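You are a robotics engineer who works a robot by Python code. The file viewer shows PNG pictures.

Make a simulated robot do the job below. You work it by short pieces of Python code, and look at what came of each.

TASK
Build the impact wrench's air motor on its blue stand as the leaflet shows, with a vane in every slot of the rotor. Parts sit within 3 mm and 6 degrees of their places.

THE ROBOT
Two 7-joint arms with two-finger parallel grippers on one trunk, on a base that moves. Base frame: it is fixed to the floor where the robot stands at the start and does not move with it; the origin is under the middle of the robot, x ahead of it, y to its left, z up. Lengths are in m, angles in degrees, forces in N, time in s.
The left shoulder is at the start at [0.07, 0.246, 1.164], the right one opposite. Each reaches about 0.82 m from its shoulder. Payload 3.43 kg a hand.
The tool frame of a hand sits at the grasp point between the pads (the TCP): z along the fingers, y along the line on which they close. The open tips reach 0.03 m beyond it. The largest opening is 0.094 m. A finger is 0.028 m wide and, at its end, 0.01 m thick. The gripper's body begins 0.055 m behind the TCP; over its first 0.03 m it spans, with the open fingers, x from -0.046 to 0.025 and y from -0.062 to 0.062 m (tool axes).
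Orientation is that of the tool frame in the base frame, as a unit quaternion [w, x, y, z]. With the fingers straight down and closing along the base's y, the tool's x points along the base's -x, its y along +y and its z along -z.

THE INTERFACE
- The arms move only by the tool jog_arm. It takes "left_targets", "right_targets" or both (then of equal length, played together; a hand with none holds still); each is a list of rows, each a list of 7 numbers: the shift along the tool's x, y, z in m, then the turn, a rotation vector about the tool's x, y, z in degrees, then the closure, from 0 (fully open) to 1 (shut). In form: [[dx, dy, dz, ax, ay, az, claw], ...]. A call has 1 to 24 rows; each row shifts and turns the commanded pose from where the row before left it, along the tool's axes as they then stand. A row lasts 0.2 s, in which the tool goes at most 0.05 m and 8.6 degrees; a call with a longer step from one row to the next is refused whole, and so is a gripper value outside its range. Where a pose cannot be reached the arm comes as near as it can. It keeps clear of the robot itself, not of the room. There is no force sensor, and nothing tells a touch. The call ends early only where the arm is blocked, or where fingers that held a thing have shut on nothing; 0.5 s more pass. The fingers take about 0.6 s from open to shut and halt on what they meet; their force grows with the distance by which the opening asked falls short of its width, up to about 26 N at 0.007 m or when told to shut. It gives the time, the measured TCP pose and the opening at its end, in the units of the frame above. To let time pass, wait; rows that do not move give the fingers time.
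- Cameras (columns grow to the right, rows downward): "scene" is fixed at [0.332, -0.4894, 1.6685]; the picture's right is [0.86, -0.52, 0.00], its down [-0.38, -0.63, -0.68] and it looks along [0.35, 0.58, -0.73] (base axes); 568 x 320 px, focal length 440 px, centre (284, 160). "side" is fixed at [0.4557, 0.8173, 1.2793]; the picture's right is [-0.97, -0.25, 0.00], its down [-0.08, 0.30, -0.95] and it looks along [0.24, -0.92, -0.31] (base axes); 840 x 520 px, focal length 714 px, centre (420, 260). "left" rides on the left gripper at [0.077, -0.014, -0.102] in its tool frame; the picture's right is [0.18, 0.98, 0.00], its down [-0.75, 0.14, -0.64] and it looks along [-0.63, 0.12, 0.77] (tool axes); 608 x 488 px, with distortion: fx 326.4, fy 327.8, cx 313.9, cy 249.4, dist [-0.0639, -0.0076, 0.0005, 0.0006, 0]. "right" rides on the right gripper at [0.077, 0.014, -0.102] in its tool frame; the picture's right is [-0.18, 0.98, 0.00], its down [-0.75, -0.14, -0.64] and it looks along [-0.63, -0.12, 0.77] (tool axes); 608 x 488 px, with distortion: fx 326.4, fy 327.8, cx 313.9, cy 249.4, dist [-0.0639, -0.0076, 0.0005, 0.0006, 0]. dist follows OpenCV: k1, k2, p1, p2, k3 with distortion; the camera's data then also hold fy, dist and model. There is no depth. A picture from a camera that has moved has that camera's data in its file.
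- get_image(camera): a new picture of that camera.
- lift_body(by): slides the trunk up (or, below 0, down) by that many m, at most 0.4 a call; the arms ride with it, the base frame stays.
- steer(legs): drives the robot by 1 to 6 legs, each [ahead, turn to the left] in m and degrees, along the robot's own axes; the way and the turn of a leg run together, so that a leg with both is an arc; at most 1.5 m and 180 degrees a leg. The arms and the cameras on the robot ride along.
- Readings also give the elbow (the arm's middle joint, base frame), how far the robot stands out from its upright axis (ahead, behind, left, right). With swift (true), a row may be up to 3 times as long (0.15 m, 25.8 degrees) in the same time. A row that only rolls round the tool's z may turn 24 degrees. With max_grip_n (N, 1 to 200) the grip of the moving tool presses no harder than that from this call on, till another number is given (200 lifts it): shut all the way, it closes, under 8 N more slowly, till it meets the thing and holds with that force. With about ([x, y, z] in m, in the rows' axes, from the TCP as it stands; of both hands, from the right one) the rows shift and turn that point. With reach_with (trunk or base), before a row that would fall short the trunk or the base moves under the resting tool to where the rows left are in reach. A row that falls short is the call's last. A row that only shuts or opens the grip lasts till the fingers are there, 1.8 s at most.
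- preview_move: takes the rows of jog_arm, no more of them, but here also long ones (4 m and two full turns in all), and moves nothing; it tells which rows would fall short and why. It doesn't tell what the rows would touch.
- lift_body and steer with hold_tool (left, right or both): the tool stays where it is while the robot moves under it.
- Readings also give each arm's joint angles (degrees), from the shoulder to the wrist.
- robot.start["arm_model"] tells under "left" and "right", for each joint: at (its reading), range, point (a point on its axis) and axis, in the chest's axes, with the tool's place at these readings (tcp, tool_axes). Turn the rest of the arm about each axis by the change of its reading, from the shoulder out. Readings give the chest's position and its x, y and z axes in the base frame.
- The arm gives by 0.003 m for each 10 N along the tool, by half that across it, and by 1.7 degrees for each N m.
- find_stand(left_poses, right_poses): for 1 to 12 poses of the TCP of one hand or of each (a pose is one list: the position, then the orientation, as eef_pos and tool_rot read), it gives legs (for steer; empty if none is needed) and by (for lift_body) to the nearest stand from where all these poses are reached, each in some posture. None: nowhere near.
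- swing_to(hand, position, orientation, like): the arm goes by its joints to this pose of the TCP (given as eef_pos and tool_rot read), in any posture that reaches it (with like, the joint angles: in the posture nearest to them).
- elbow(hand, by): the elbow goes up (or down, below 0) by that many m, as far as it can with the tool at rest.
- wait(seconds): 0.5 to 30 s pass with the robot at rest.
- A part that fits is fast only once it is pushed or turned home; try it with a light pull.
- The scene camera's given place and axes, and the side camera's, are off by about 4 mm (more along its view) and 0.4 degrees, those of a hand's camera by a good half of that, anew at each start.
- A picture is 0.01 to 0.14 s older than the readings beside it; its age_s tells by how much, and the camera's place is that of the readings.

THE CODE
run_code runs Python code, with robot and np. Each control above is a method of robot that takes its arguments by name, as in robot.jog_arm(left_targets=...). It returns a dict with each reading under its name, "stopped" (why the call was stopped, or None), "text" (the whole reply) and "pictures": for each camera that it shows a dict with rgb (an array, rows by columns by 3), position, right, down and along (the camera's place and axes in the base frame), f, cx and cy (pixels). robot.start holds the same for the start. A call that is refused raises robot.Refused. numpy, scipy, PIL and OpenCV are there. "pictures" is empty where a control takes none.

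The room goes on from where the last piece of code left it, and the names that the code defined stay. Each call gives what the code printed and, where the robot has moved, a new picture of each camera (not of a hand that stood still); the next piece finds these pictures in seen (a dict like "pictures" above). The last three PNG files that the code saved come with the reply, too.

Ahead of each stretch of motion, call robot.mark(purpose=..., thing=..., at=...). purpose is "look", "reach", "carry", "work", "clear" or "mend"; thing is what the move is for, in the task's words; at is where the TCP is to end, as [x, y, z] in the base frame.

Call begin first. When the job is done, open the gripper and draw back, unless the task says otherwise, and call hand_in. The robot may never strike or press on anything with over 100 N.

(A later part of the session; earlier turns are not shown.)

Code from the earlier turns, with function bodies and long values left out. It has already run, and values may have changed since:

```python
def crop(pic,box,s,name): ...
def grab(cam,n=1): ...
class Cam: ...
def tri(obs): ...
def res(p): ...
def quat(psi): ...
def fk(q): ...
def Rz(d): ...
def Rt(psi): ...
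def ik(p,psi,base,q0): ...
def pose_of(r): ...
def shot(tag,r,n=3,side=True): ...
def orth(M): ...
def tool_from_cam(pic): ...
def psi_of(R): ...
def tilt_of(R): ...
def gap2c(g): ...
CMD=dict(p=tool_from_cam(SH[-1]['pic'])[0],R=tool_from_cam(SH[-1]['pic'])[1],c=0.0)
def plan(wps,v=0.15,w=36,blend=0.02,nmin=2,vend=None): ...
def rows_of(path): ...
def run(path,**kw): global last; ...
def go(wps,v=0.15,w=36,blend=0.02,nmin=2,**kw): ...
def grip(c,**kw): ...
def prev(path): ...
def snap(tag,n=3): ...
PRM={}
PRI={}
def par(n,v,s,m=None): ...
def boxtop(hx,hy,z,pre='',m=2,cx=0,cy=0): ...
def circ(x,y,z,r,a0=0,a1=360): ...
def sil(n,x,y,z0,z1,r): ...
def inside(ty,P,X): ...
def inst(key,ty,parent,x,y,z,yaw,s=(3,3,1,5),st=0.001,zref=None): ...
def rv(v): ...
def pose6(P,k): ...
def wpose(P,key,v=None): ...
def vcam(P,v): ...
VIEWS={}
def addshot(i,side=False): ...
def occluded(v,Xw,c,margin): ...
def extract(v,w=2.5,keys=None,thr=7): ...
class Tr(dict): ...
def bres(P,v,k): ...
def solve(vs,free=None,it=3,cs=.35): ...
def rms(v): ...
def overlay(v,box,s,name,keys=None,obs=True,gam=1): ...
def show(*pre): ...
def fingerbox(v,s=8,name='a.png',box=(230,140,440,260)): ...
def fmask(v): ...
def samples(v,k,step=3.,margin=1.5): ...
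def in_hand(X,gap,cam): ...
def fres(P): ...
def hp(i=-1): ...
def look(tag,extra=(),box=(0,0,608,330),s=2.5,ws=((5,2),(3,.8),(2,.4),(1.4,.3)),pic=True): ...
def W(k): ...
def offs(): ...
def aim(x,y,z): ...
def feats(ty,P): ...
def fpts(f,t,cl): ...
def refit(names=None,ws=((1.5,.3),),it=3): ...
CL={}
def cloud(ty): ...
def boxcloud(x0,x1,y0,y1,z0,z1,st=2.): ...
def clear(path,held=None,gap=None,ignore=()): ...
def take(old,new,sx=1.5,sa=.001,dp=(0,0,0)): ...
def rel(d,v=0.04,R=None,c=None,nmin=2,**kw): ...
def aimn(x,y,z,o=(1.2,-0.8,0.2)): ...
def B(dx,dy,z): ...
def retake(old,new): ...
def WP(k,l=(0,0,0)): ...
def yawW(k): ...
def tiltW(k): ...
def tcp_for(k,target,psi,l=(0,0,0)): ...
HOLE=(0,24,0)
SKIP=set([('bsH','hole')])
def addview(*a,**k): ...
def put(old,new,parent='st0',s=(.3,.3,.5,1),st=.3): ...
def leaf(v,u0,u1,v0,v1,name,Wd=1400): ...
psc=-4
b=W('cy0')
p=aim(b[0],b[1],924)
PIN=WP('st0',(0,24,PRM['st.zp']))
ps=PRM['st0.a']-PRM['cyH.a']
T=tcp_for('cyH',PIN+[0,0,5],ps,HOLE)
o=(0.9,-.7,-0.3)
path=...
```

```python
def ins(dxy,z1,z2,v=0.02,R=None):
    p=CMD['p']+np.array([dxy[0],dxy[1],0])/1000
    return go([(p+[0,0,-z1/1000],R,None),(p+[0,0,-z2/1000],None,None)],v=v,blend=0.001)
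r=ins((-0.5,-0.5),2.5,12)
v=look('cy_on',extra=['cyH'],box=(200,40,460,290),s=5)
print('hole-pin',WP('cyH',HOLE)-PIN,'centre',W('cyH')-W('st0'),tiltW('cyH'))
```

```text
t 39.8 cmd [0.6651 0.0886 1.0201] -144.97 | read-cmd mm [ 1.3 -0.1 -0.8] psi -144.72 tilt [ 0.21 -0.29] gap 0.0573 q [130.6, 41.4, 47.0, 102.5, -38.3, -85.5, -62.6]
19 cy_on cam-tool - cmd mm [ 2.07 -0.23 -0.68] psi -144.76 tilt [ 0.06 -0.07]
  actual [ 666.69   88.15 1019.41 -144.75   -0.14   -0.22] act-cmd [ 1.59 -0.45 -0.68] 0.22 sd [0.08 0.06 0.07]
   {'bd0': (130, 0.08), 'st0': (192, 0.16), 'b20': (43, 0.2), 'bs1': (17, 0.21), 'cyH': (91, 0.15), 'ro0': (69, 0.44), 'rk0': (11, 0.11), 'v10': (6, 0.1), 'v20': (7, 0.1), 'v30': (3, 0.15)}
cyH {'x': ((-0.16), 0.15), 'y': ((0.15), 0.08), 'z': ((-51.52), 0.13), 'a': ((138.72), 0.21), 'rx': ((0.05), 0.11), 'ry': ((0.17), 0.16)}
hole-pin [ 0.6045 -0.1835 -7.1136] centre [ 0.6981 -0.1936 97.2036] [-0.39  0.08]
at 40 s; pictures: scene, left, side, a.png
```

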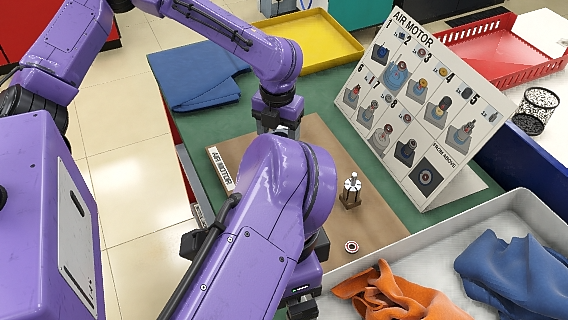

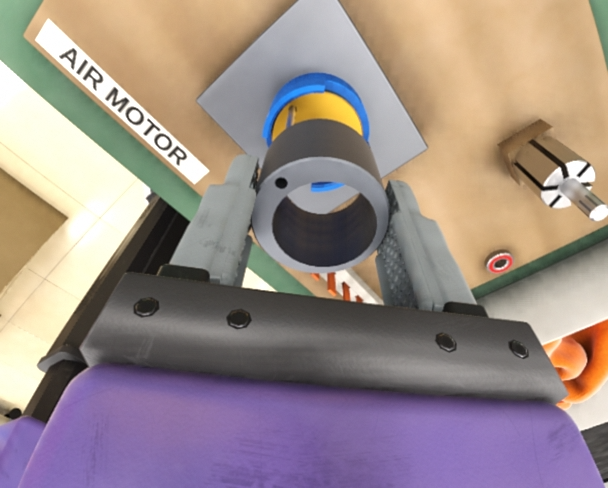

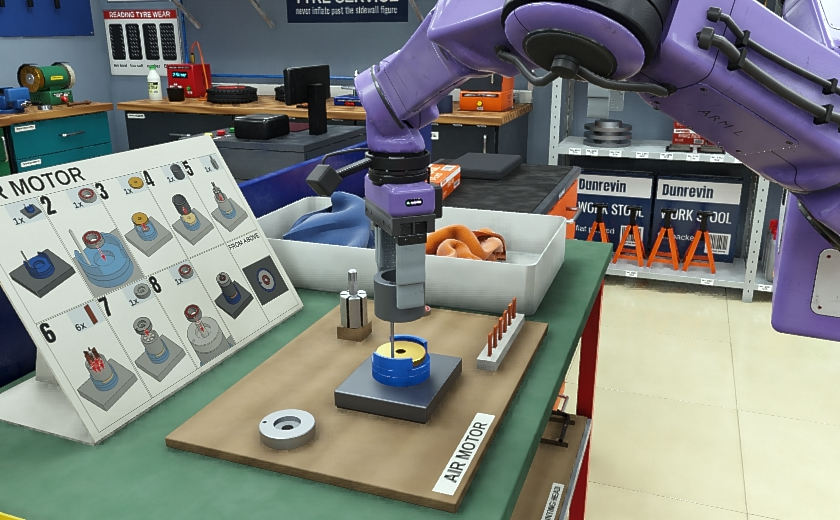

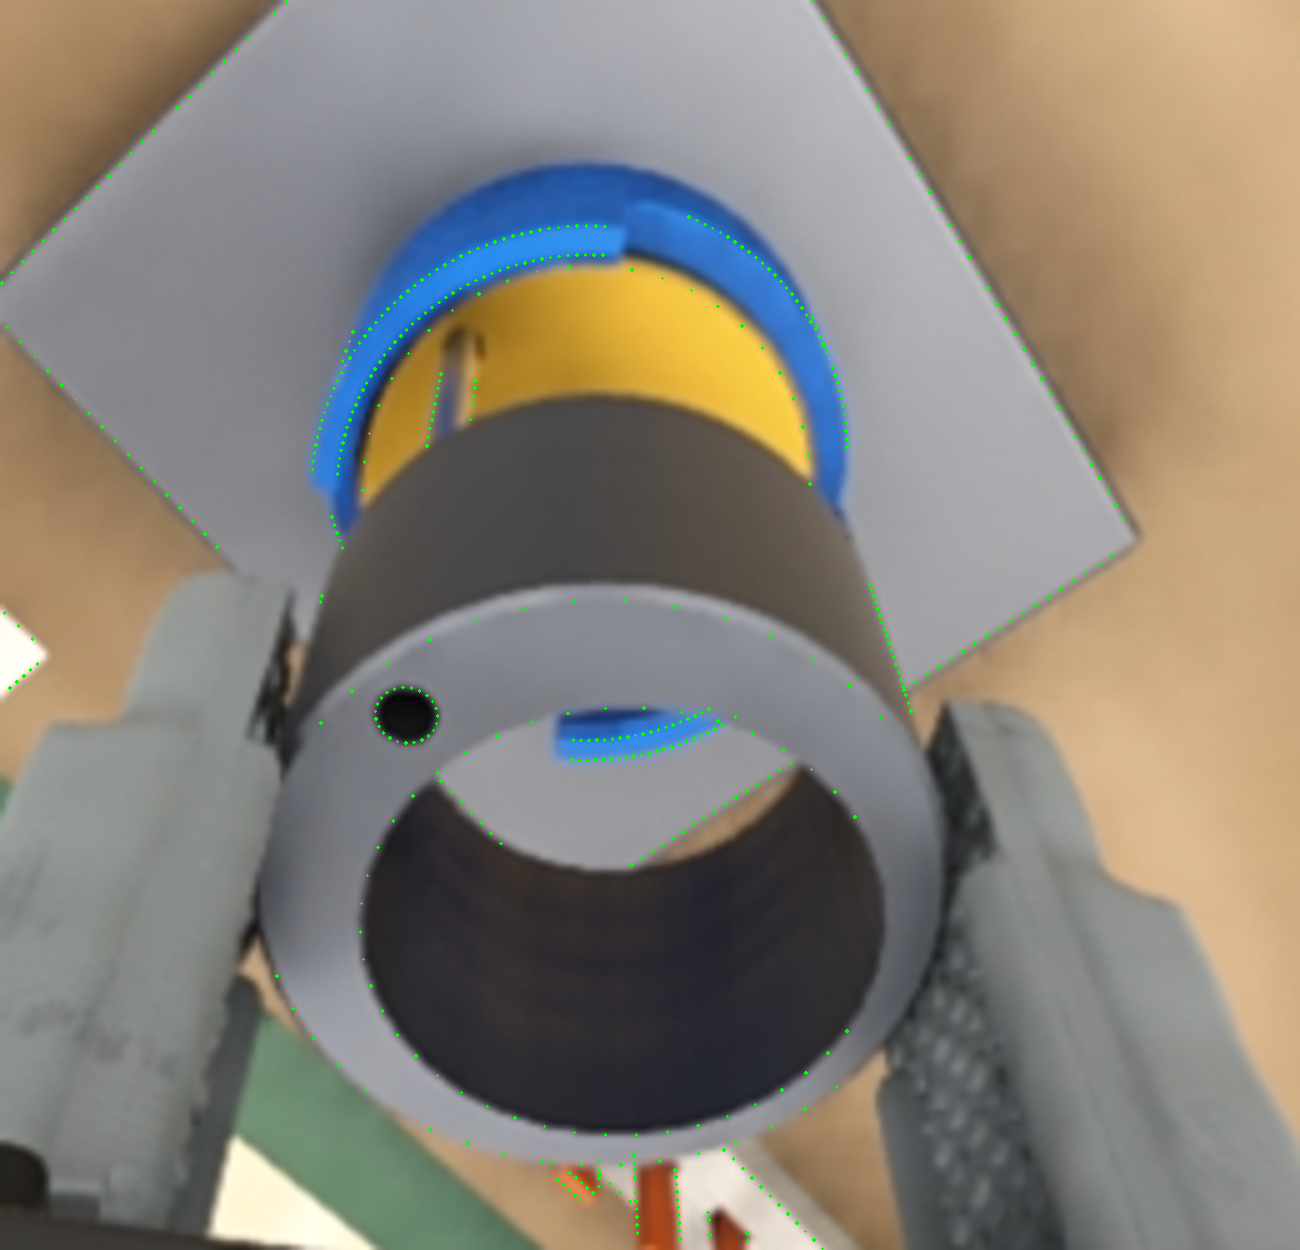

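```python
r=ins((-0.4,0.1),8,47.0,v=0.033)
SKIP.add(('cyH','hole'))
PRI['cyH.a']=(138.72,.3)
v=look('cy_seat',extra=['cyH'],box=(200,40,460,290),s=5)
print('hole-pin',WP('cyH',HOLE)-PIN,'centre',W('cyH')-W('st0'),tiltW('cyH'),PRM['st.zs']+PRM['bs.h'])
```

```text
t 42.0 cmd [0.6647 0.0887 0.9731] -144.97 | read-cmd mm [ 1.5  1.  -0.4] psi -144.72 tilt [ 0.1  -0.33] gap 0.0573 q [126.0, 40.9, 45.1, 103.3, -44.4, -78.8, -63.7]
20 cy_seat cam-tool - cmd mm [ 1.05 -0.7  -0.79] psi -144.82 tilt [ 0.14 -0.14]
  actual [ 666.3    88.79  972.49 -144.72   -0.15   -0.19] act-cmd [ 1.6   0.08 -0.6 ] 0.25 sd [0.06 0.04 0.07]
   {'bd0': (102, 0.06), 'st0': (165, 0.11), 'b20': (38, 0.2), 'bs1': (6, 0.22), 'cyH': (74, 0.17), 'ro0': (18, 0.22), 'rk0': (8, 0.16)}
cyH {'x': ((-0.09), 0.17), 'y': ((0.15), 0.08), 'z': ((-51.6), 0.14), 'a': ((138.68), 0.3), 'rx': ((0.07), 0.12), 'ry': ((0.15), 0.17)}
hole-pin [  0.1349   0.3982 -54.1404] centre [ 0.2244  0.3886 50.1966] [-0.35  0.13] 50.719697844091286
at 42 s; pictures: scene, left, side, a.png
```

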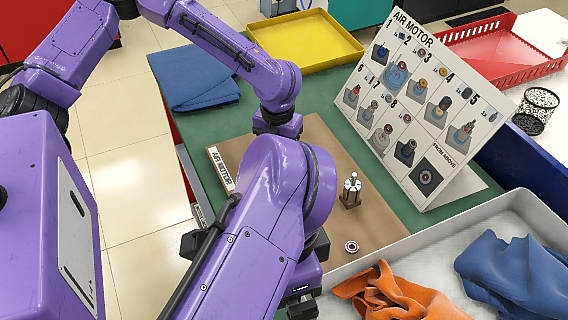

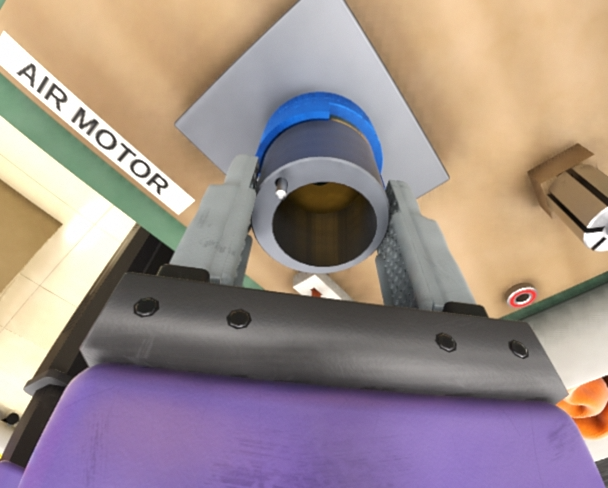

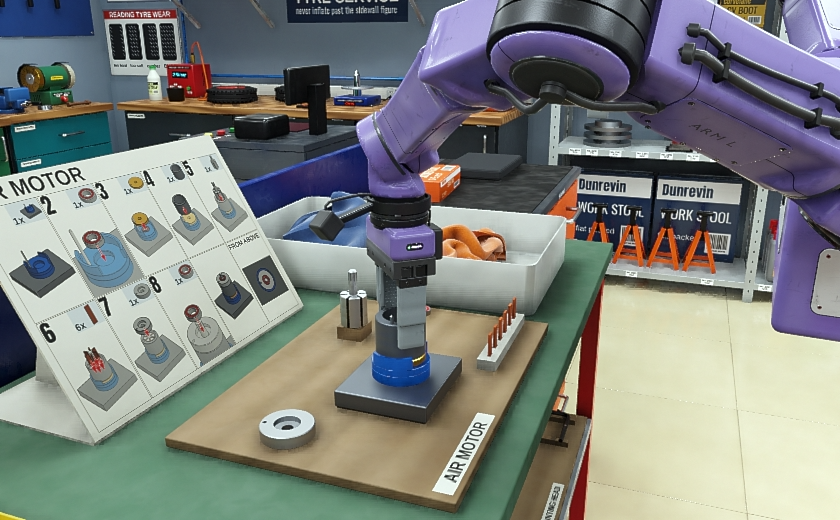

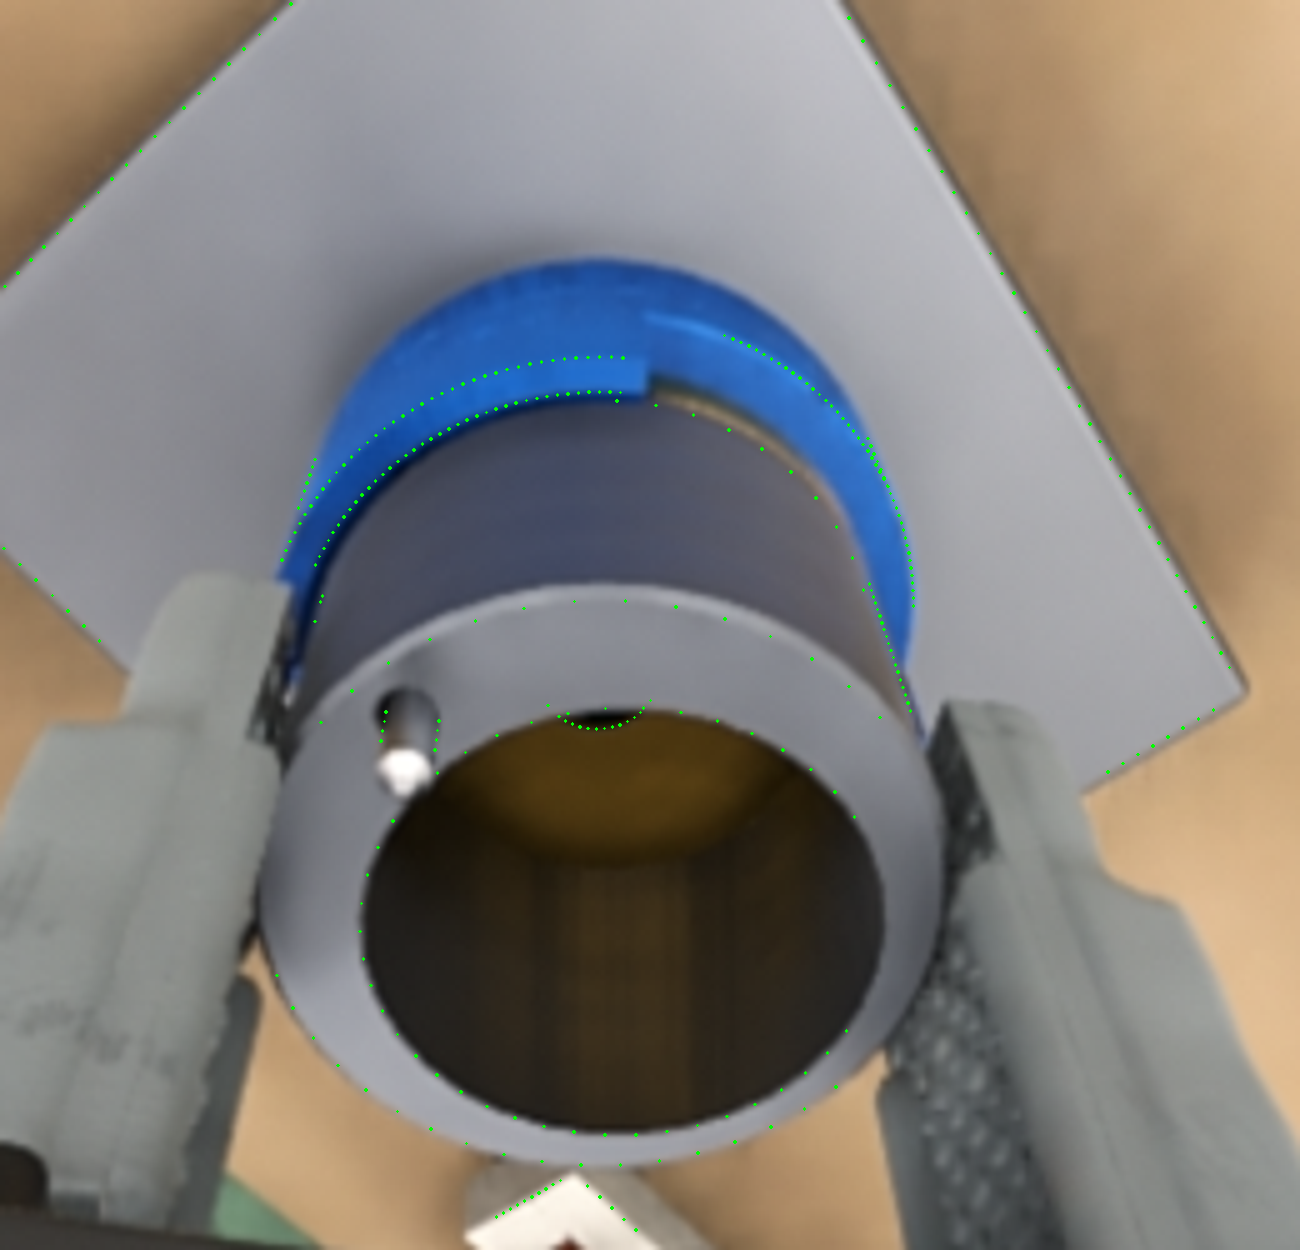

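```python
put('cyH','cy1',s=(.4,.4,.3,1),st=.1); SKIP.add(('cy1','hole')); SKIP.add('bs1'); SKIP.add('b11')
def release(thing,g,up,g2=None,v=0.12):
    p=CMD['p']+[0,0,up/1000]
    robot.mark(purpose='clear',thing=thing,at=[float(x) for x in p])
    c=gap2c(g/1000); pre=[(CMD['p'].copy(),CMD['R'],c)]; CMD['c']=c
    return run(pre+plan([(p,None,gap2c((g2 or g)/1000))],v=v))
r=release('cylinder',68,46)
v=look('cy_clear',extra=['cy1'],pic=False); overlay(v,(200,40,460,290),5,'b.png',obs=False)
b=W('ro0'); ztop=b[2]+PRM['ro.h']+PRM['ro.ls']; print(b,ztop,yawW('ro0'))
psr=-96
robot.mark(purpose='reach',thing='rotor',at=[b[0]/1e3,b[1]/1e3,(ztop+5)/1e3])
path=plan([(aimn(b[0]-20,b[1]+25,1028,o),psr-8,gap2c(.04)),(aimn(b[0],b[1],1020,o),psr,gap2c(.04)),(aimn(b[0],b[1],ztop+38,o),psr,None)],v=0.14,w=40,blend=0.02)
clear(path); prev(path)
r=run(path)
v=look('ro_above',extra=['ro0'])
```

```text
t 43.7 cmd [0.6647 0.0887 1.0191] -144.97 | read-cmd mm [ 1.6  0.1 -0.6] psi -144.72 tilt [ 0.1  -0.33] gap 0.0675 q [130.3, 41.6, 46.9, 102.7, -38.6, -85.4, -62.6]
21 cy_clear cam-tool - cmd mm [ 1.31  0.74 -0.69] psi -144.74 tilt [ 0.18 -0.18]
  actual [ 666.35   89.12 1017.91 -144.72   -0.15   -0.18] act-cmd [ 1.65  0.41 -1.18] 0.25 sd [0.09 0.06 0.07]
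   {'bd0': (123, 0.1), 'st0': (174, 0.13), 'b20': (42, 0.22), 'cy1': (94, 0.14), 'ro0': (68, 0.43), 'rk0': (33, 0.07), 'v10': (20, 0.29), 'v20': (11, 0.15), 'v30': (3, 0.56)}
cy1 {'x': ((0.28), 0.11), 'y': ((0.4), 0.11), 'z': ((50.17), 0.2), 'a': ((-0.05), 0.93), 'rx': ((0.01), 0.09), 'ry': ((-0.01), 0.09)}
[772.284  -48.7258 890.2986] 965.1538647043228 24.69759171769705
clearance 9 18.3f-st0 17.2f-st0 20.9f-st0 - - - - 20f-ro0 15.7f-ro0
9 every row is in reach
t 46.1 cmd [ 0.7714 -0.048   1.0035] -96.0 | read-cmd mm [ 0.6 -1.9 -0.8] psi -96.0 tilt [-0.01 -0.16] gap 0.0407 q [113.2, 4.7, 44.4, 52.1, -17.3, -89.2, -26.8]
22 ro_above cam-tool - cmd mm [ 0.77 -3.21  0.39] psi -96.01 tilt [-0.   -0.04]
  actual [ 772.59  -48.96 1003.6   -95.96   -0.02    0.06] act-cmd [ 1.21 -0.93  0.14] 0.04 sd [0.19 0.21 0.16]
   {'bd0': (43, 0.2), 'ro0': (95, 0.1), 'rk0': (77, 0.14), 'v10': (6, 0.27), 'v20': (10, 0.17), 'v30': (17, 0.22), 'v40': (20, 0.68), 'v50': (20, 0.34), 'v60': (20, 0.36)}
ro0 {'x': ((772.69), 0.14), 'y': ((-50.58), 0.23), 'z': ((14.86), 0.37), 'a': ((23.84), 0.13)}
at 46 s; pictures: scene, left, side, b.png, a.png
```

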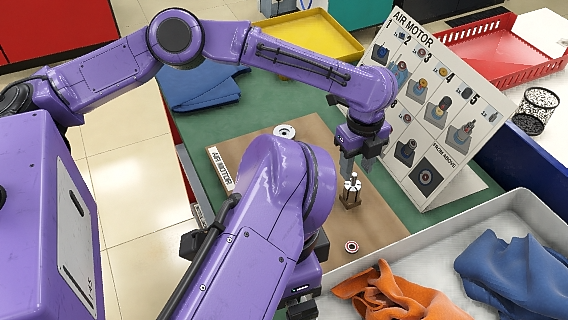

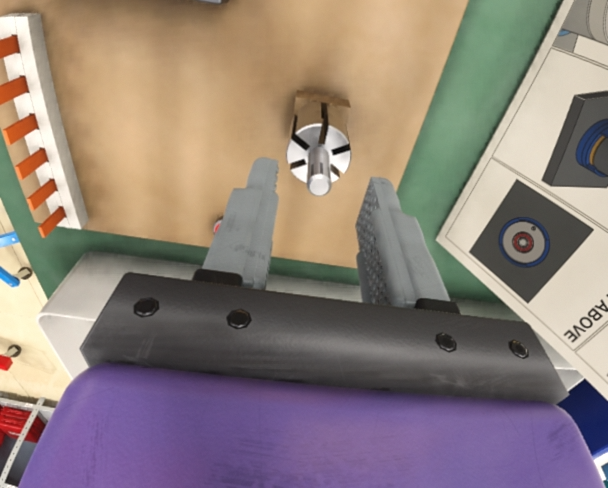

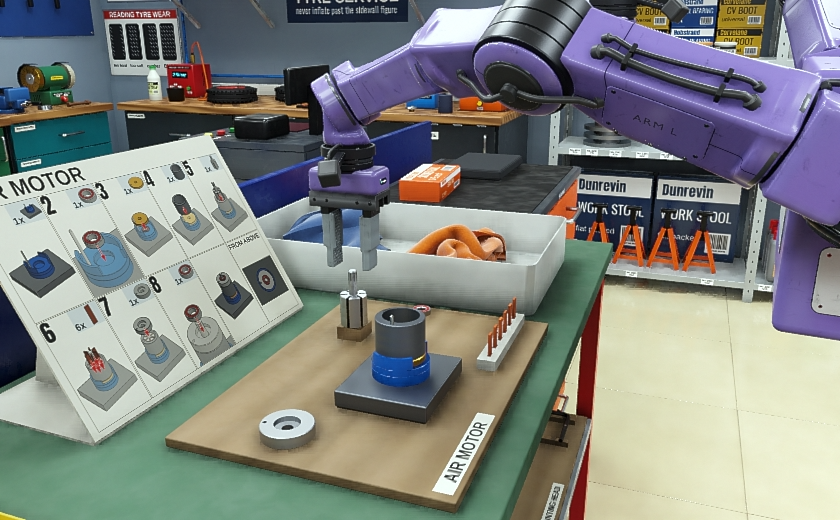

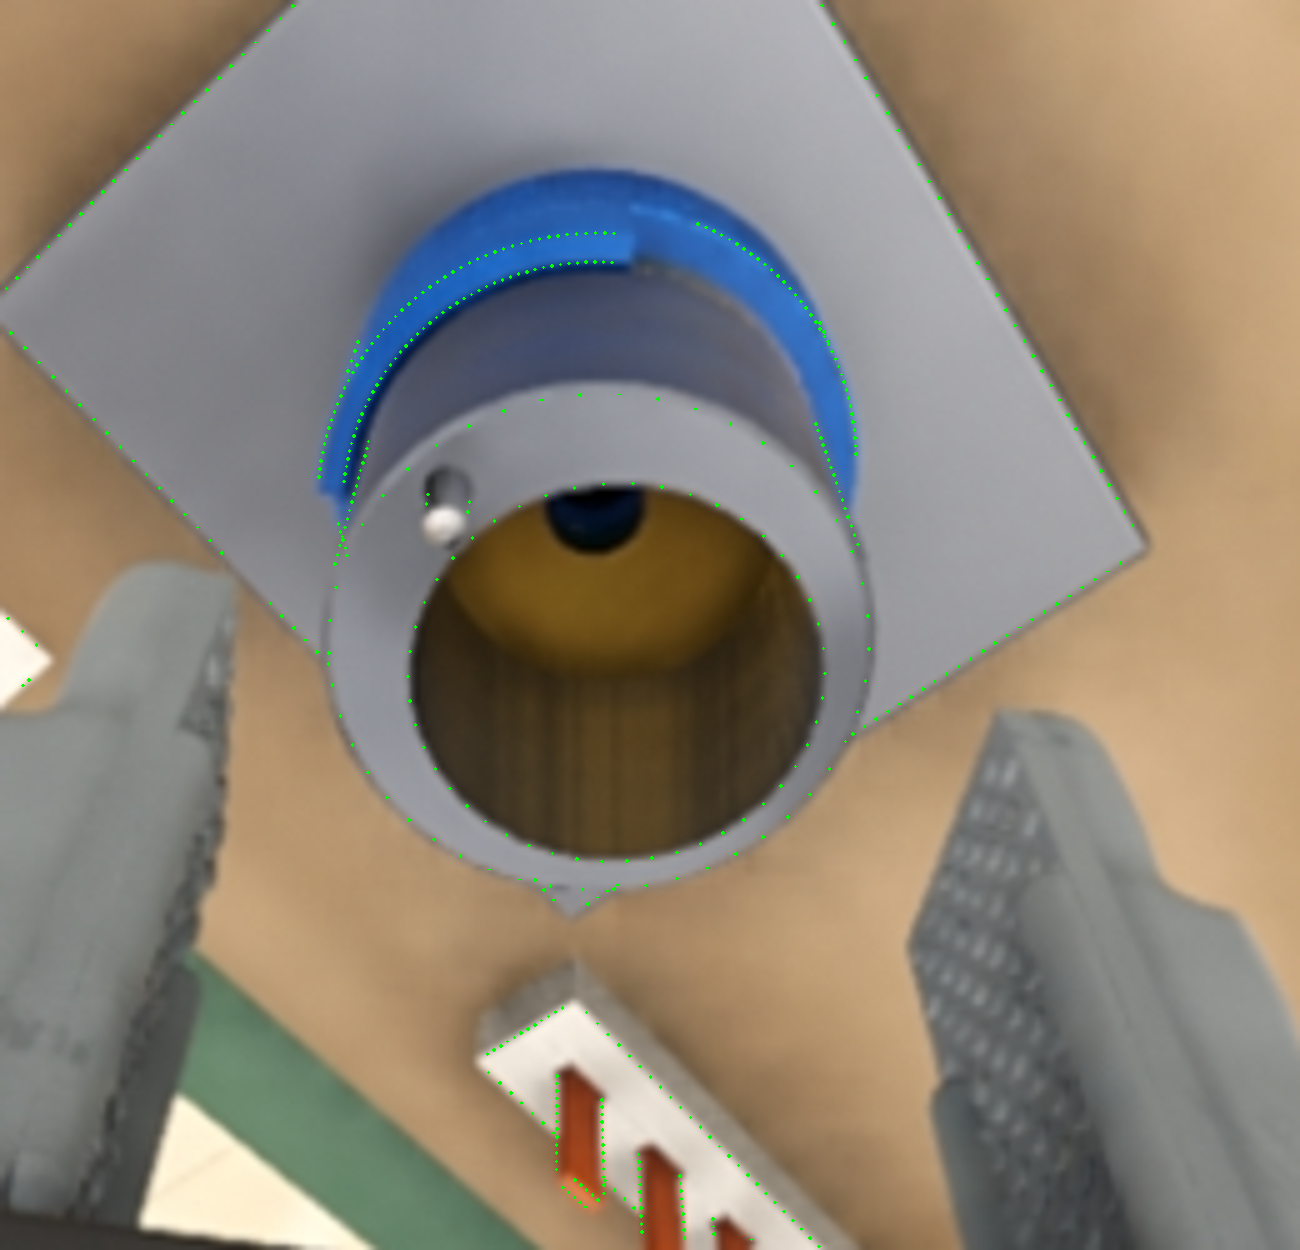

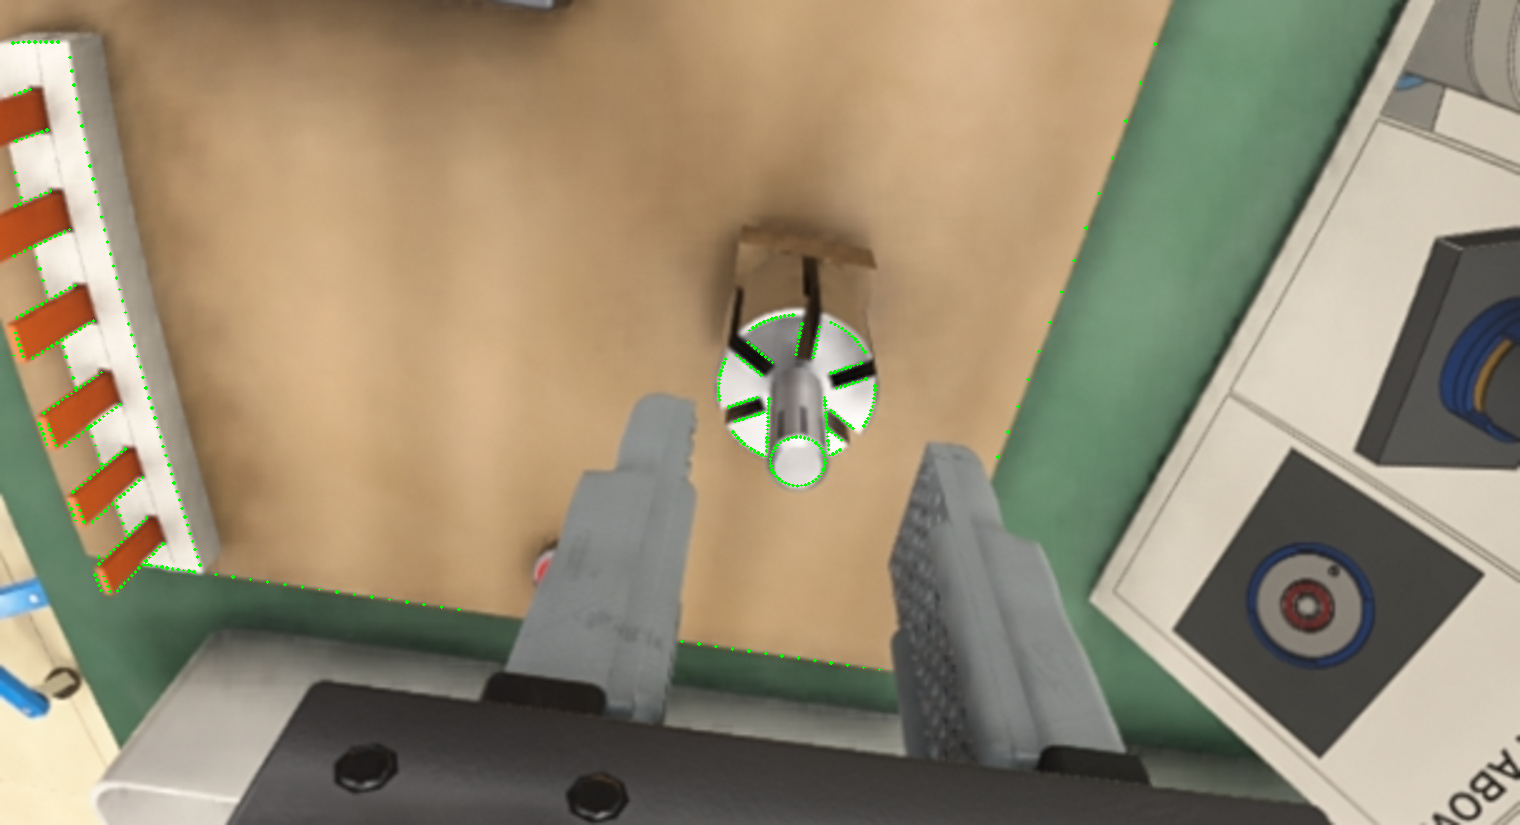

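```python
_f2=feats
def feats(ty,P):
    f=_f2(ty,P)
    if ty=='ro':
        h=P['ro.h']; r0=P['ro.r0']
        for k in range(6):
            a=np.radians(60*k); c,s=np.cos(a),np.sin(a); f['sb%d'%k]=('l',(r0*c+.8*s,r0*s-.8*c,h),(r0*c-.8*s,r0*s+.8*c,h))
    return f
par('ro.h',43.6,.01); PRM.update({'ro0.x':772.3,'ro0.y':-48.7,'ro0.z':18.1,'ro.r0':8,'ro.w':3.8,'ro.R':17.7,'ro.rs':5.9,'ro.rt':5}); PRI['ro.r0']=(8,1)
for i in range(1,7): PRI['v%d0.y'%i]=(PRM['v%d0.y'%i],.7)
KEY=['L0','L1','L2','L3','L5','L8','L9','L11','L15','L16','L17','L18','L19','L21','L22','S0','C0']
for k in ['L0','L1','S0','C0']:
    VIEWS[k]['skip']|={('ro0',n) for n in feats('ro',PRM) if n[:2] in('sl','sb')}|{'v%d0'%i for i in range(1,7)}
refit(names=KEY,ws=((2,.5),(1.5,.3),(1.3,.3)))
show('left','ro','ro0','cy1','st0','va','rk','rk0',*['v%d0'%i for i in range(1,7)],'h22'); print(W('ro0'),hp()); print(rms(VIEWS['L22']),rms(VIEWS['L18']))
overlay(VIEWS['L22'],(270,80,370,210),10,'a.png'); overlay(VIEWS['L18'],(485,105,608,220),10,'b.png')
```

```text
left {'tx': ((-0.29), 0.17), 'ty': ((-1.87), 0.13), 'tz': ((-0.43), 0.26), 'wx': ((0.04), 0.03), 'wy': ((-0.29), 0.04), 'wz': ((0.0), 0.05), 'bias': ((0.25), 0.02)}
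ro {'R': ((17.65), 0.03), 'rs': ((6.1), 0.03), 'ls': ((32.01), 0.08), 'w': ((3.76), 0.04), 'r0': ((7.88), 0.04), 'rt': ((5.36), 0.06)}
ro0 {'x': ((771.97), 0.22), 'y': ((-49.25), 0.24), 'z': ((18.25), 0.16), 'a': ((23.69), 0.1)}
cy1 {'x': ((0.24), 0.12), 'y': ((0.33), 0.12), 'z': ((50.15), 0.22), 'a': ((-0.03), 0.93), 'rx': ((0.01), 0.09), 'ry': ((-0.01), 0.09)}
st0 {'x': ((666.28), 0.15), 'y': ((88.08), 0.15), 'a': ((-6.29), 0.06)}
va {'t': ((2.86), 0.02), 'w': ((9.95), 0.05)}
rk {'hx': ((11.82), 0.03), 'hy': ((81.82), 0.1), 'h': ((14.08), 0.14), 'pitch': (26.2, 0.0)}
rk0 {'x': ((569.05), 0.22), 'y': ((-67.25), 0.23), 'a': ((-6.24), 0.07)}
v10 {'x': ((0.02), 0.04), 'y': ((65.05), 0.1), 'z': ((2.66), 0.16), 'a': ((90.99), 0.25)}
v20 {'x': ((0.05), 0.04), 'y': ((39.11), 0.09), 'z': ((2.82), 0.19), 'a': ((90.59), 0.29)}
v30 {'x': ((0.09), 0.04), 'y': ((13.17), 0.07), 'z': ((2.8), 0.19), 'a': ((89.81), 0.38)}
v40 {'x': ((0.06), 0.05), 'y': ((-13.0), 0.07), 'z': ((2.88), 0.19), 'a': ((89.84), 0.6)}
v50 {'x': ((0.07), 0.06), 'y': ((-38.99), 0.08), 'z': ((2.86), 0.19), 'a': ((90.5), 0.34)}
v60 {'x': ((0.06), 0.07), 'y': ((-65.06), 0.11), 'z': ((2.76), 0.2), 'a': ((89.65), 0.27)}
h22 {'x': ((772.09), 0.22), 'y': ((-49.71), 0.24), 'z': ((1003.73), 0.2), 'a': ((-96.04), 0.04), 'rx': ((-0.02), 0.05), 'ry': ((0.0), 0.04)}
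[771.9727 -49.2531 888.6648] [ 772.0883  -49.7064 1003.7299  -96.0439   -0.0162    0.0034]
{'bd0': (43, 0.1), 'ro0': (95, 0.12), 'rk0': (76, 0.12), 'v10': (5, 0.45), 'v20': (9, 0.22), 'v30': (17, 0.13), 'v40': (20, 0.15), 'v50': (20, 0.18), 'v60': (20, 0.26)} {'bd0': (137, 0.06), 'st0': (193, 0.13), 'b20': (44, 0.12), 'bs1': (23, 0.24), 'cyH': (93, 0.07), 'ro0': (71, 0.13), 'rk0': (12, 0.09), 'v20': (10, 0.12), 'v30': (7, 0.12)}
at 46 s; pictures: a.png, b.png
```

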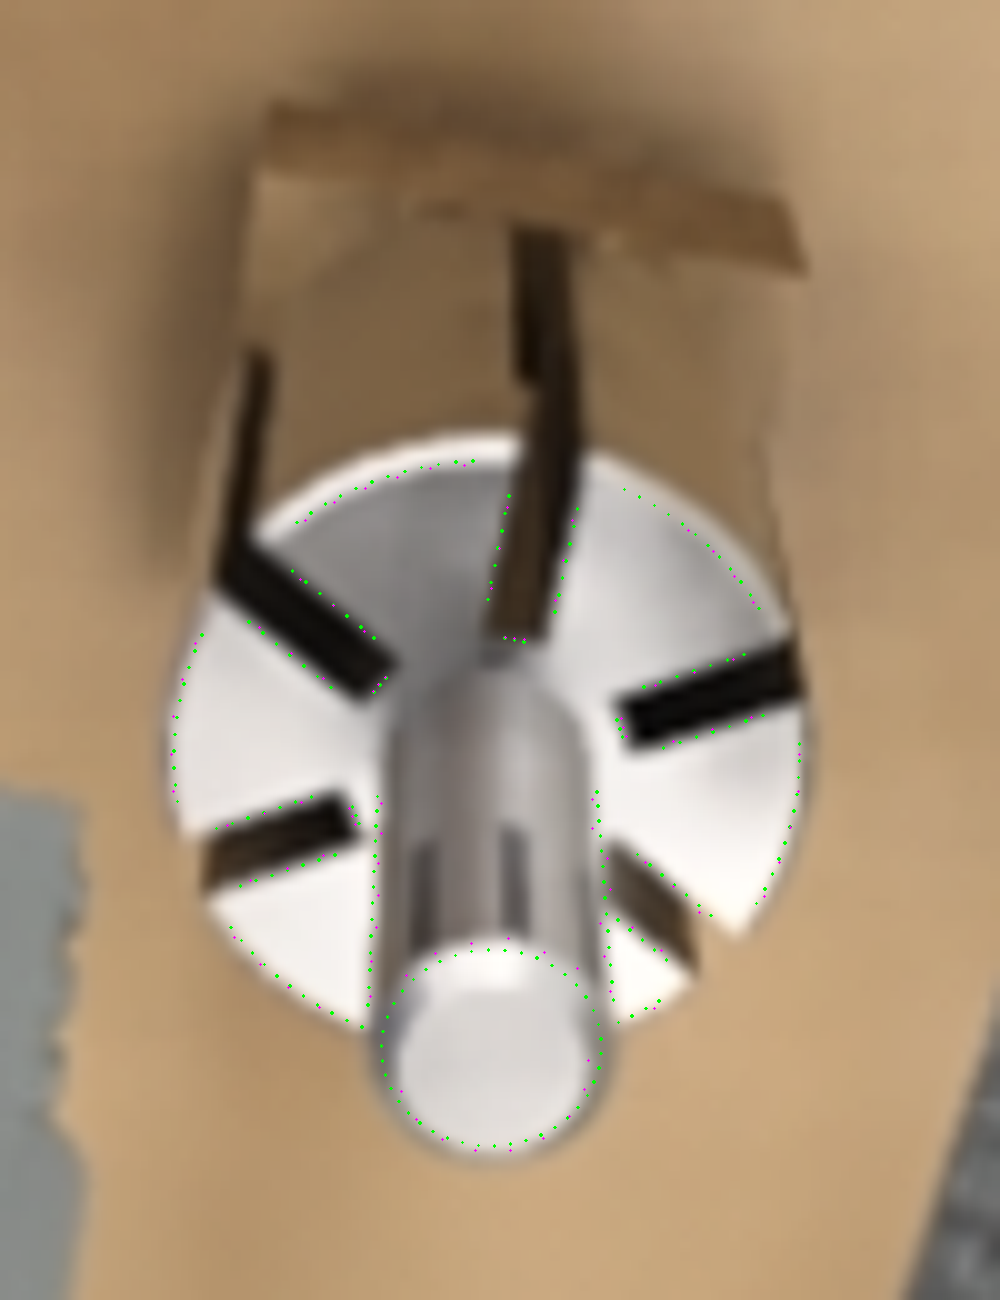

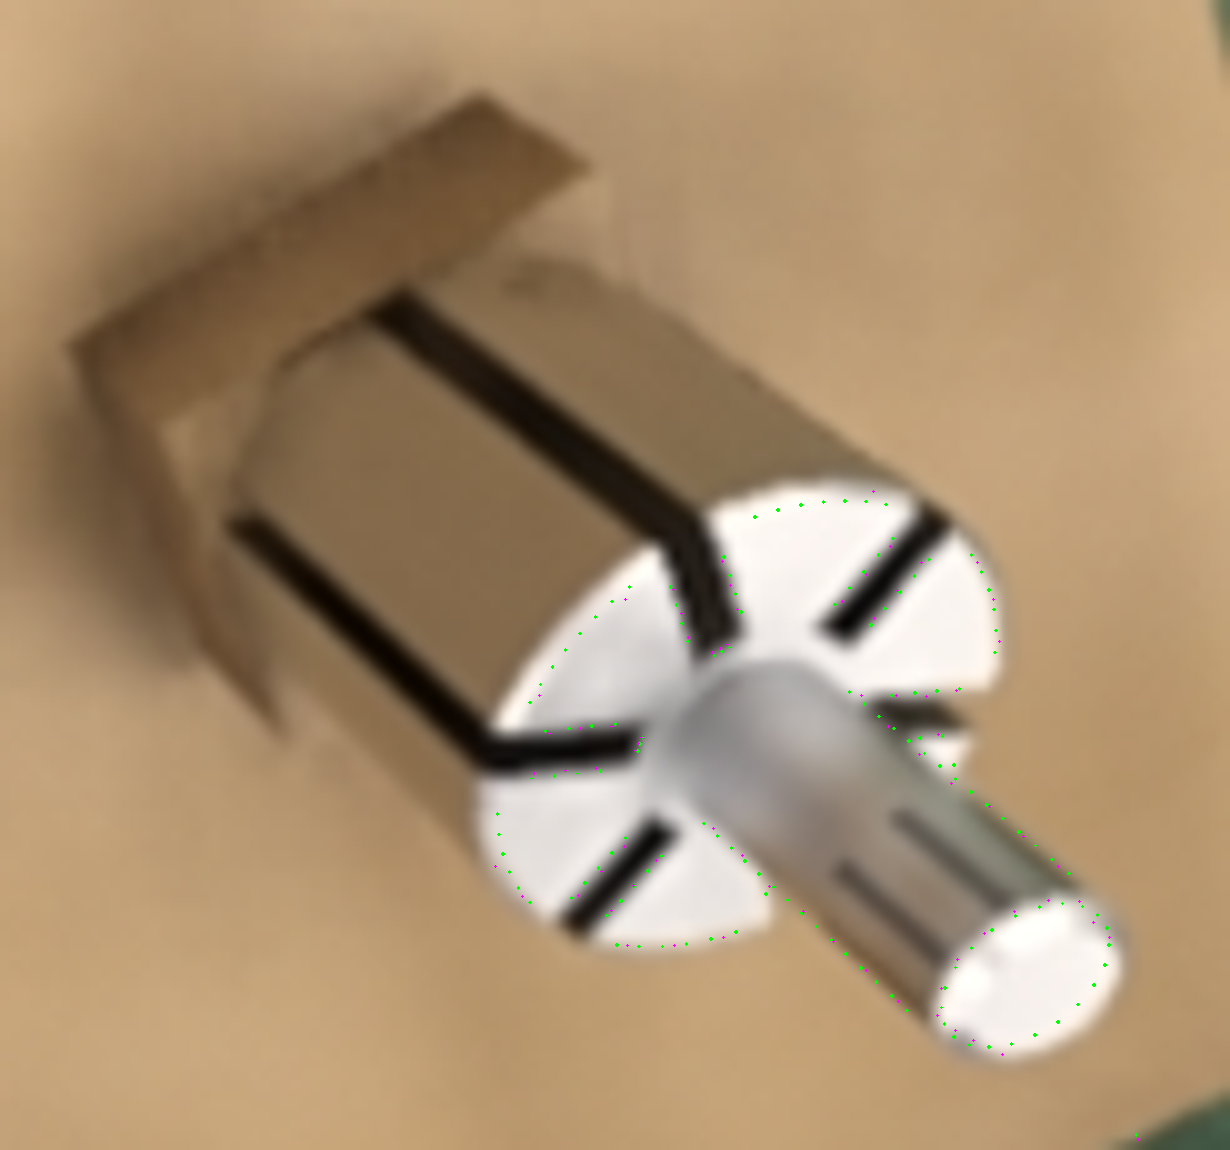

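```python
CL.clear()
b=W('ro0'); ztop=b[2]+PRM['ro.h']+PRM['ro.ls']; p=aim(b[0],b[1],ztop+6)
path=plan([(p,psr,gap2c(.022))],v=0.07)
r=run(path+[(p,Rt(psr),1.0)])
take('ro0','roH',sa=2)
v=look('ro_grip',extra=['roH']); retake('ro0','roH')
overlay(v,(260,110,390,260),8,'b.png')
print(W('roH')-W('ro0'),yawW('roH'),tiltW('roH'))
S=W('st0'); ZC=WP('cy1',(0,0,PRM['cy.h']))[2]; print(ZC)
ps=PRM['st0.a']+30-PRM['roH.a']; T=tcp_for('roH',[S[0]-.1,S[1]-1.0,ZC+4],ps); print(T,ps)
o=(1.0,-.7,-0.3)
path=plan([(aim(b[0],b[1],ztop+6+42),None,None),(aimn(T[0]+45,T[1]-58,T[2]+30,o),ps,None),(aimn(T[0],T[1]-2,T[2]+32,o),ps,None),(aimn(*T,o),ps,None)],v=0.11,w=40,blend=0.012)
clear(path,'roH',gap=12); prev(path)
```

```text
t 47.8 cmd [ 0.7713 -0.0476  0.97  ] -96.0 | read-cmd mm [ 1.1 -2.5 -0.2] psi -96.0 tilt [-0.01 -0.16] gap 0.0116 q [110.7, 4.6, 43.0, 53.0, -19.5, -84.8, -28.2]
in hand [ -0.0234   0.0024 -81.6092] 119.7312484750742
23 ro_grip cam-tool - cmd mm [ 0.25 -2.43  1.35] psi -96.17 tilt [-0.06  0.11]
  actual [771.62 -48.4  970.57 -96.05   0.01   0.07] act-cmd [ 0.36 -0.83  0.58] -0.05 sd [0.15 0.12 0.16]
   {'bd0': (24, 0.07), 'st0': (4, 0.21), 'b20': (59, 0.11), 'roH': (25, 0.08), 'rk0': (50, 0.15), 'v40': (7, 0.15), 'v50': (15, 0.22), 'v60': (20, 0.18)}
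roH {'x': ((0.66), 0.23), 'y': ((0.05), 0.13), 'z': ((-81.7), 0.28), 'a': ((119.51), 0.42), 'rx': ((-0.09), 0.17), 'ry': ((-0.28), 0.24)}
expected [  0.8111   0.5434 -81.9077]
roH {'x': ((0.89), 0.18), 'y': ((0.11), 0.12), 'z': ((-81.98), 0.19), 'a': ((119.41), 0.41), 'rx': ((-0.04), 0.14), 'ry': ((-0.43), 0.19)}
[-0.4447 -0.0365 -0.0737] 23.363514888742934 [0.16 0.42]
964.8598582720022
[ 666.1616   87.9808 1050.8419] -95.6954238030983
clearance 15 - - - - - - - - - - 22.3h-cy1 22.4h-cy1 16.9h-st0 7.3h-st0 5.8h-cy1
15 every row is in reach
at 48 s; pictures: scene, left, side, a.png, b.png
```

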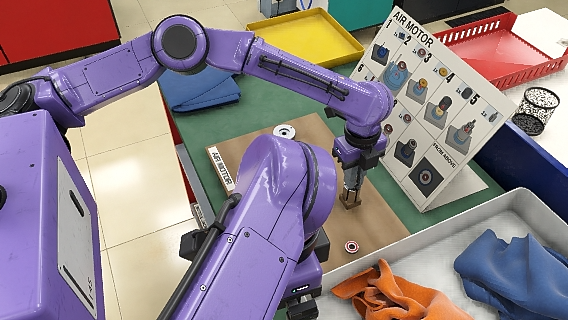

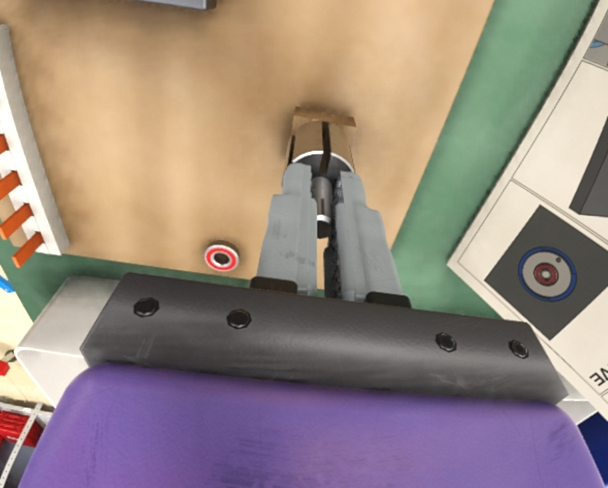

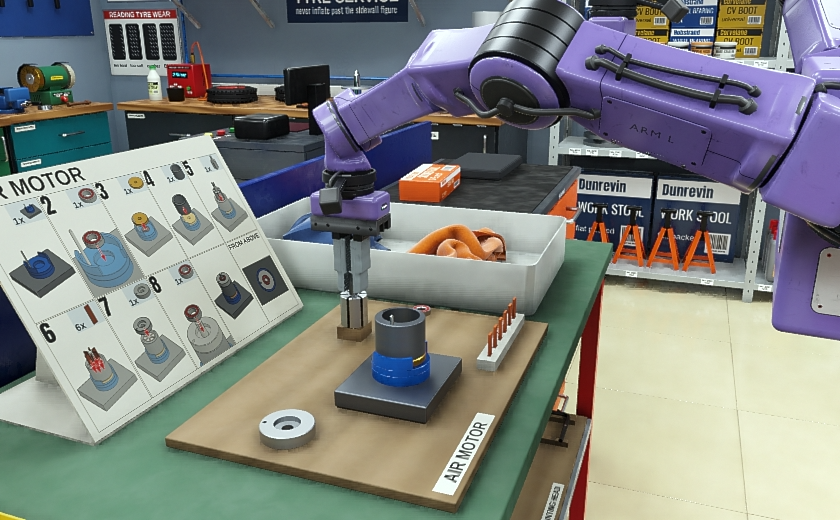

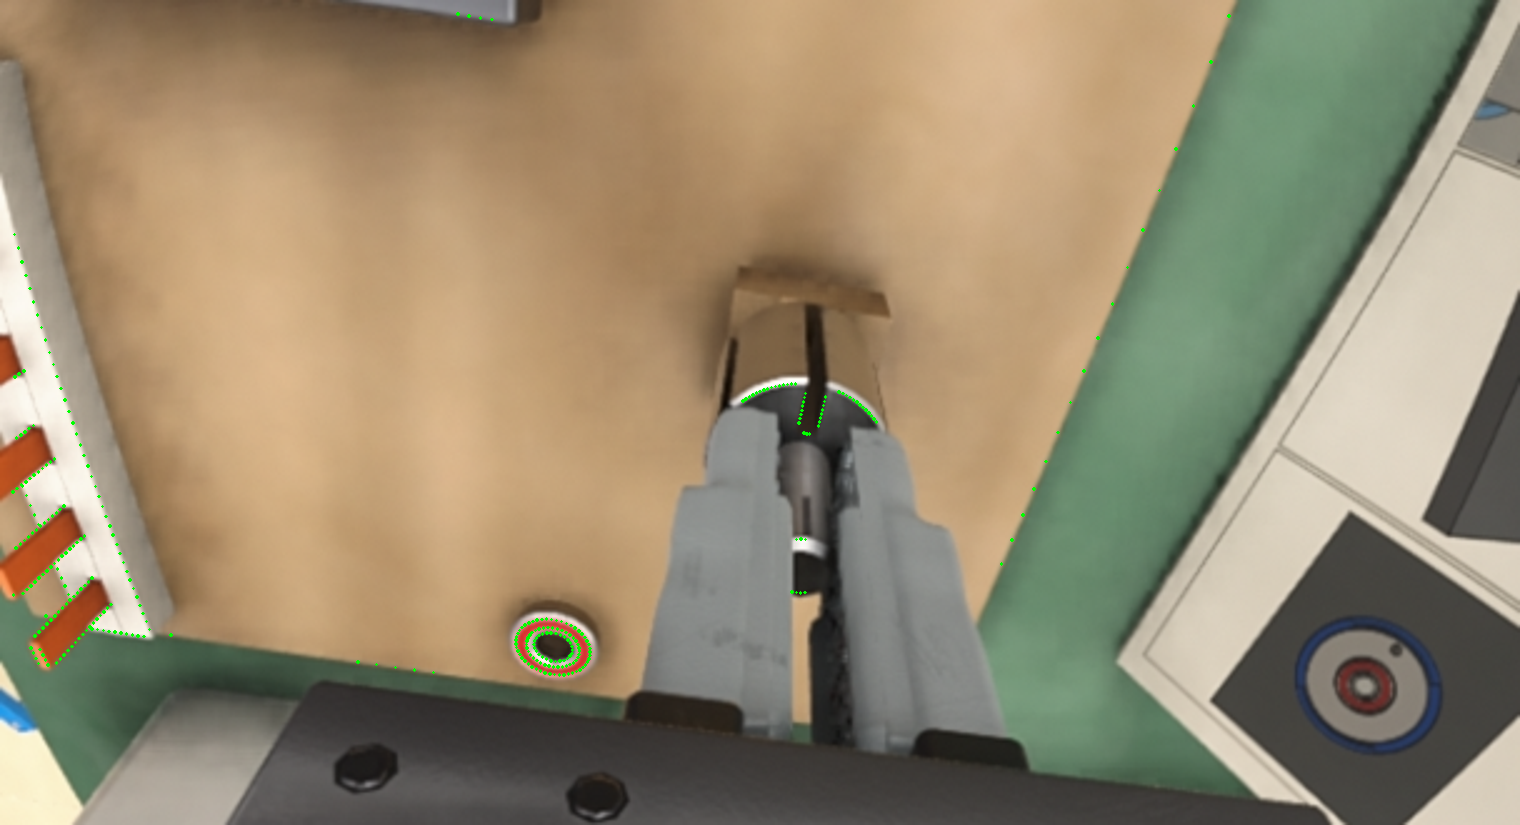

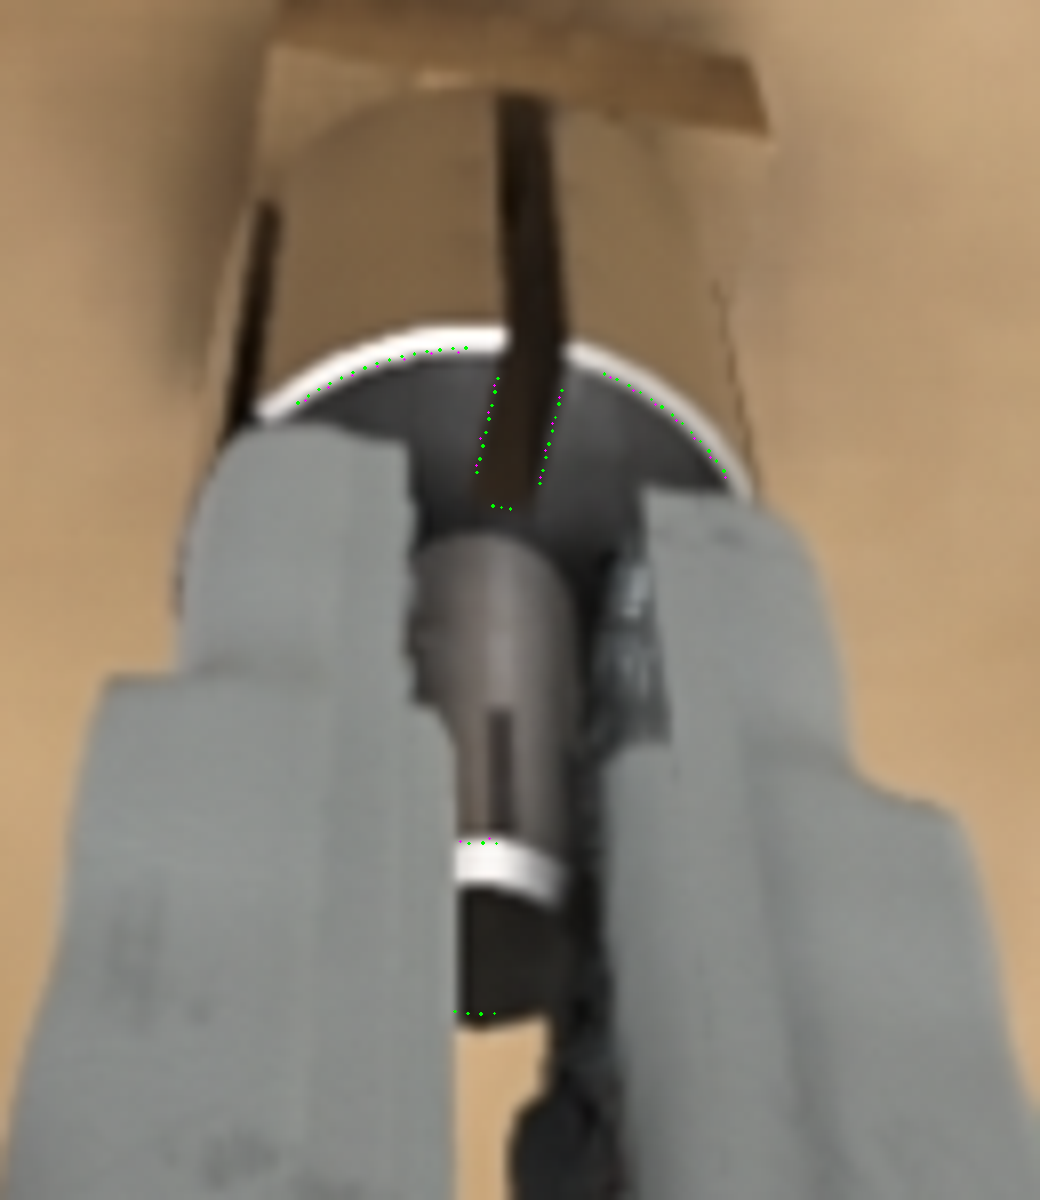

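```python
SKIP.add(('roH','top')); PRI['roH.y']=(.15,.1); PRI['roH.ry']=(PRI['roH.ry'][0],.15); PRI['roH.x']=(.8,.3)
robot.mark(purpose='carry',thing='rotor',at=[T[0]/1e3,T[1]/1e3,1.003])
r=run(path)
v=look('ro_over',extra=['roH'],box=(200,20,460,270),s=5)
print('centre',W('roH')-W('st0'),tiltW('roH'),yawW('roH'),ZC-S[2])
overlay(VIEWS['S24'],(360,250,440,350),11,'b.png',keys=['roH','cy1'])
```

```text
t 51.4 cmd [0.6652 0.0887 1.0511] -95.7 | read-cmd mm [2.2 0.2 0.2] psi -95.68 tilt [ 0.08 -0.08] gap 0.0116 q [141.1, 34.8, 37.1, 101.4, -28.3, -81.8, -20.5]
24 ro_over cam-tool - cmd mm [1.47 0.88 0.48] psi -95.55 tilt [ 0.25 -0.07]
  actual [ 667.03   88.84 1051.45  -95.59   -0.02   -0.22] act-cmd [1.87 0.16 0.31] 0.11 sd [0.09 0.11 0.12]
   {'bd0': (61, 0.09), 'st0': (181, 0.1), 'cy1': (59, 0.22), 'roH': (25, 0.15), 'rk0': (58, 0.13), 'v10': (16, 0.07), 'v20': (16, 0.12), 'v30': (16, 0.09), 'v40': (6, 0.06)}
roH {'x': ((0.57), 0.14), 'y': ((0.16), 0.09), 'z': ((-81.92), 0.19), 'a': ((120.14), 0.37), 'rx': ((0.03), 0.12), 'ry': ((-0.05), 0.14)}
centre [ 1.1821  0.1472 99.1136] [-0.25  0.08] 24.548224116018236 94.44295608111565
at 51 s; pictures: scene, left, side, a.png, b.png
```

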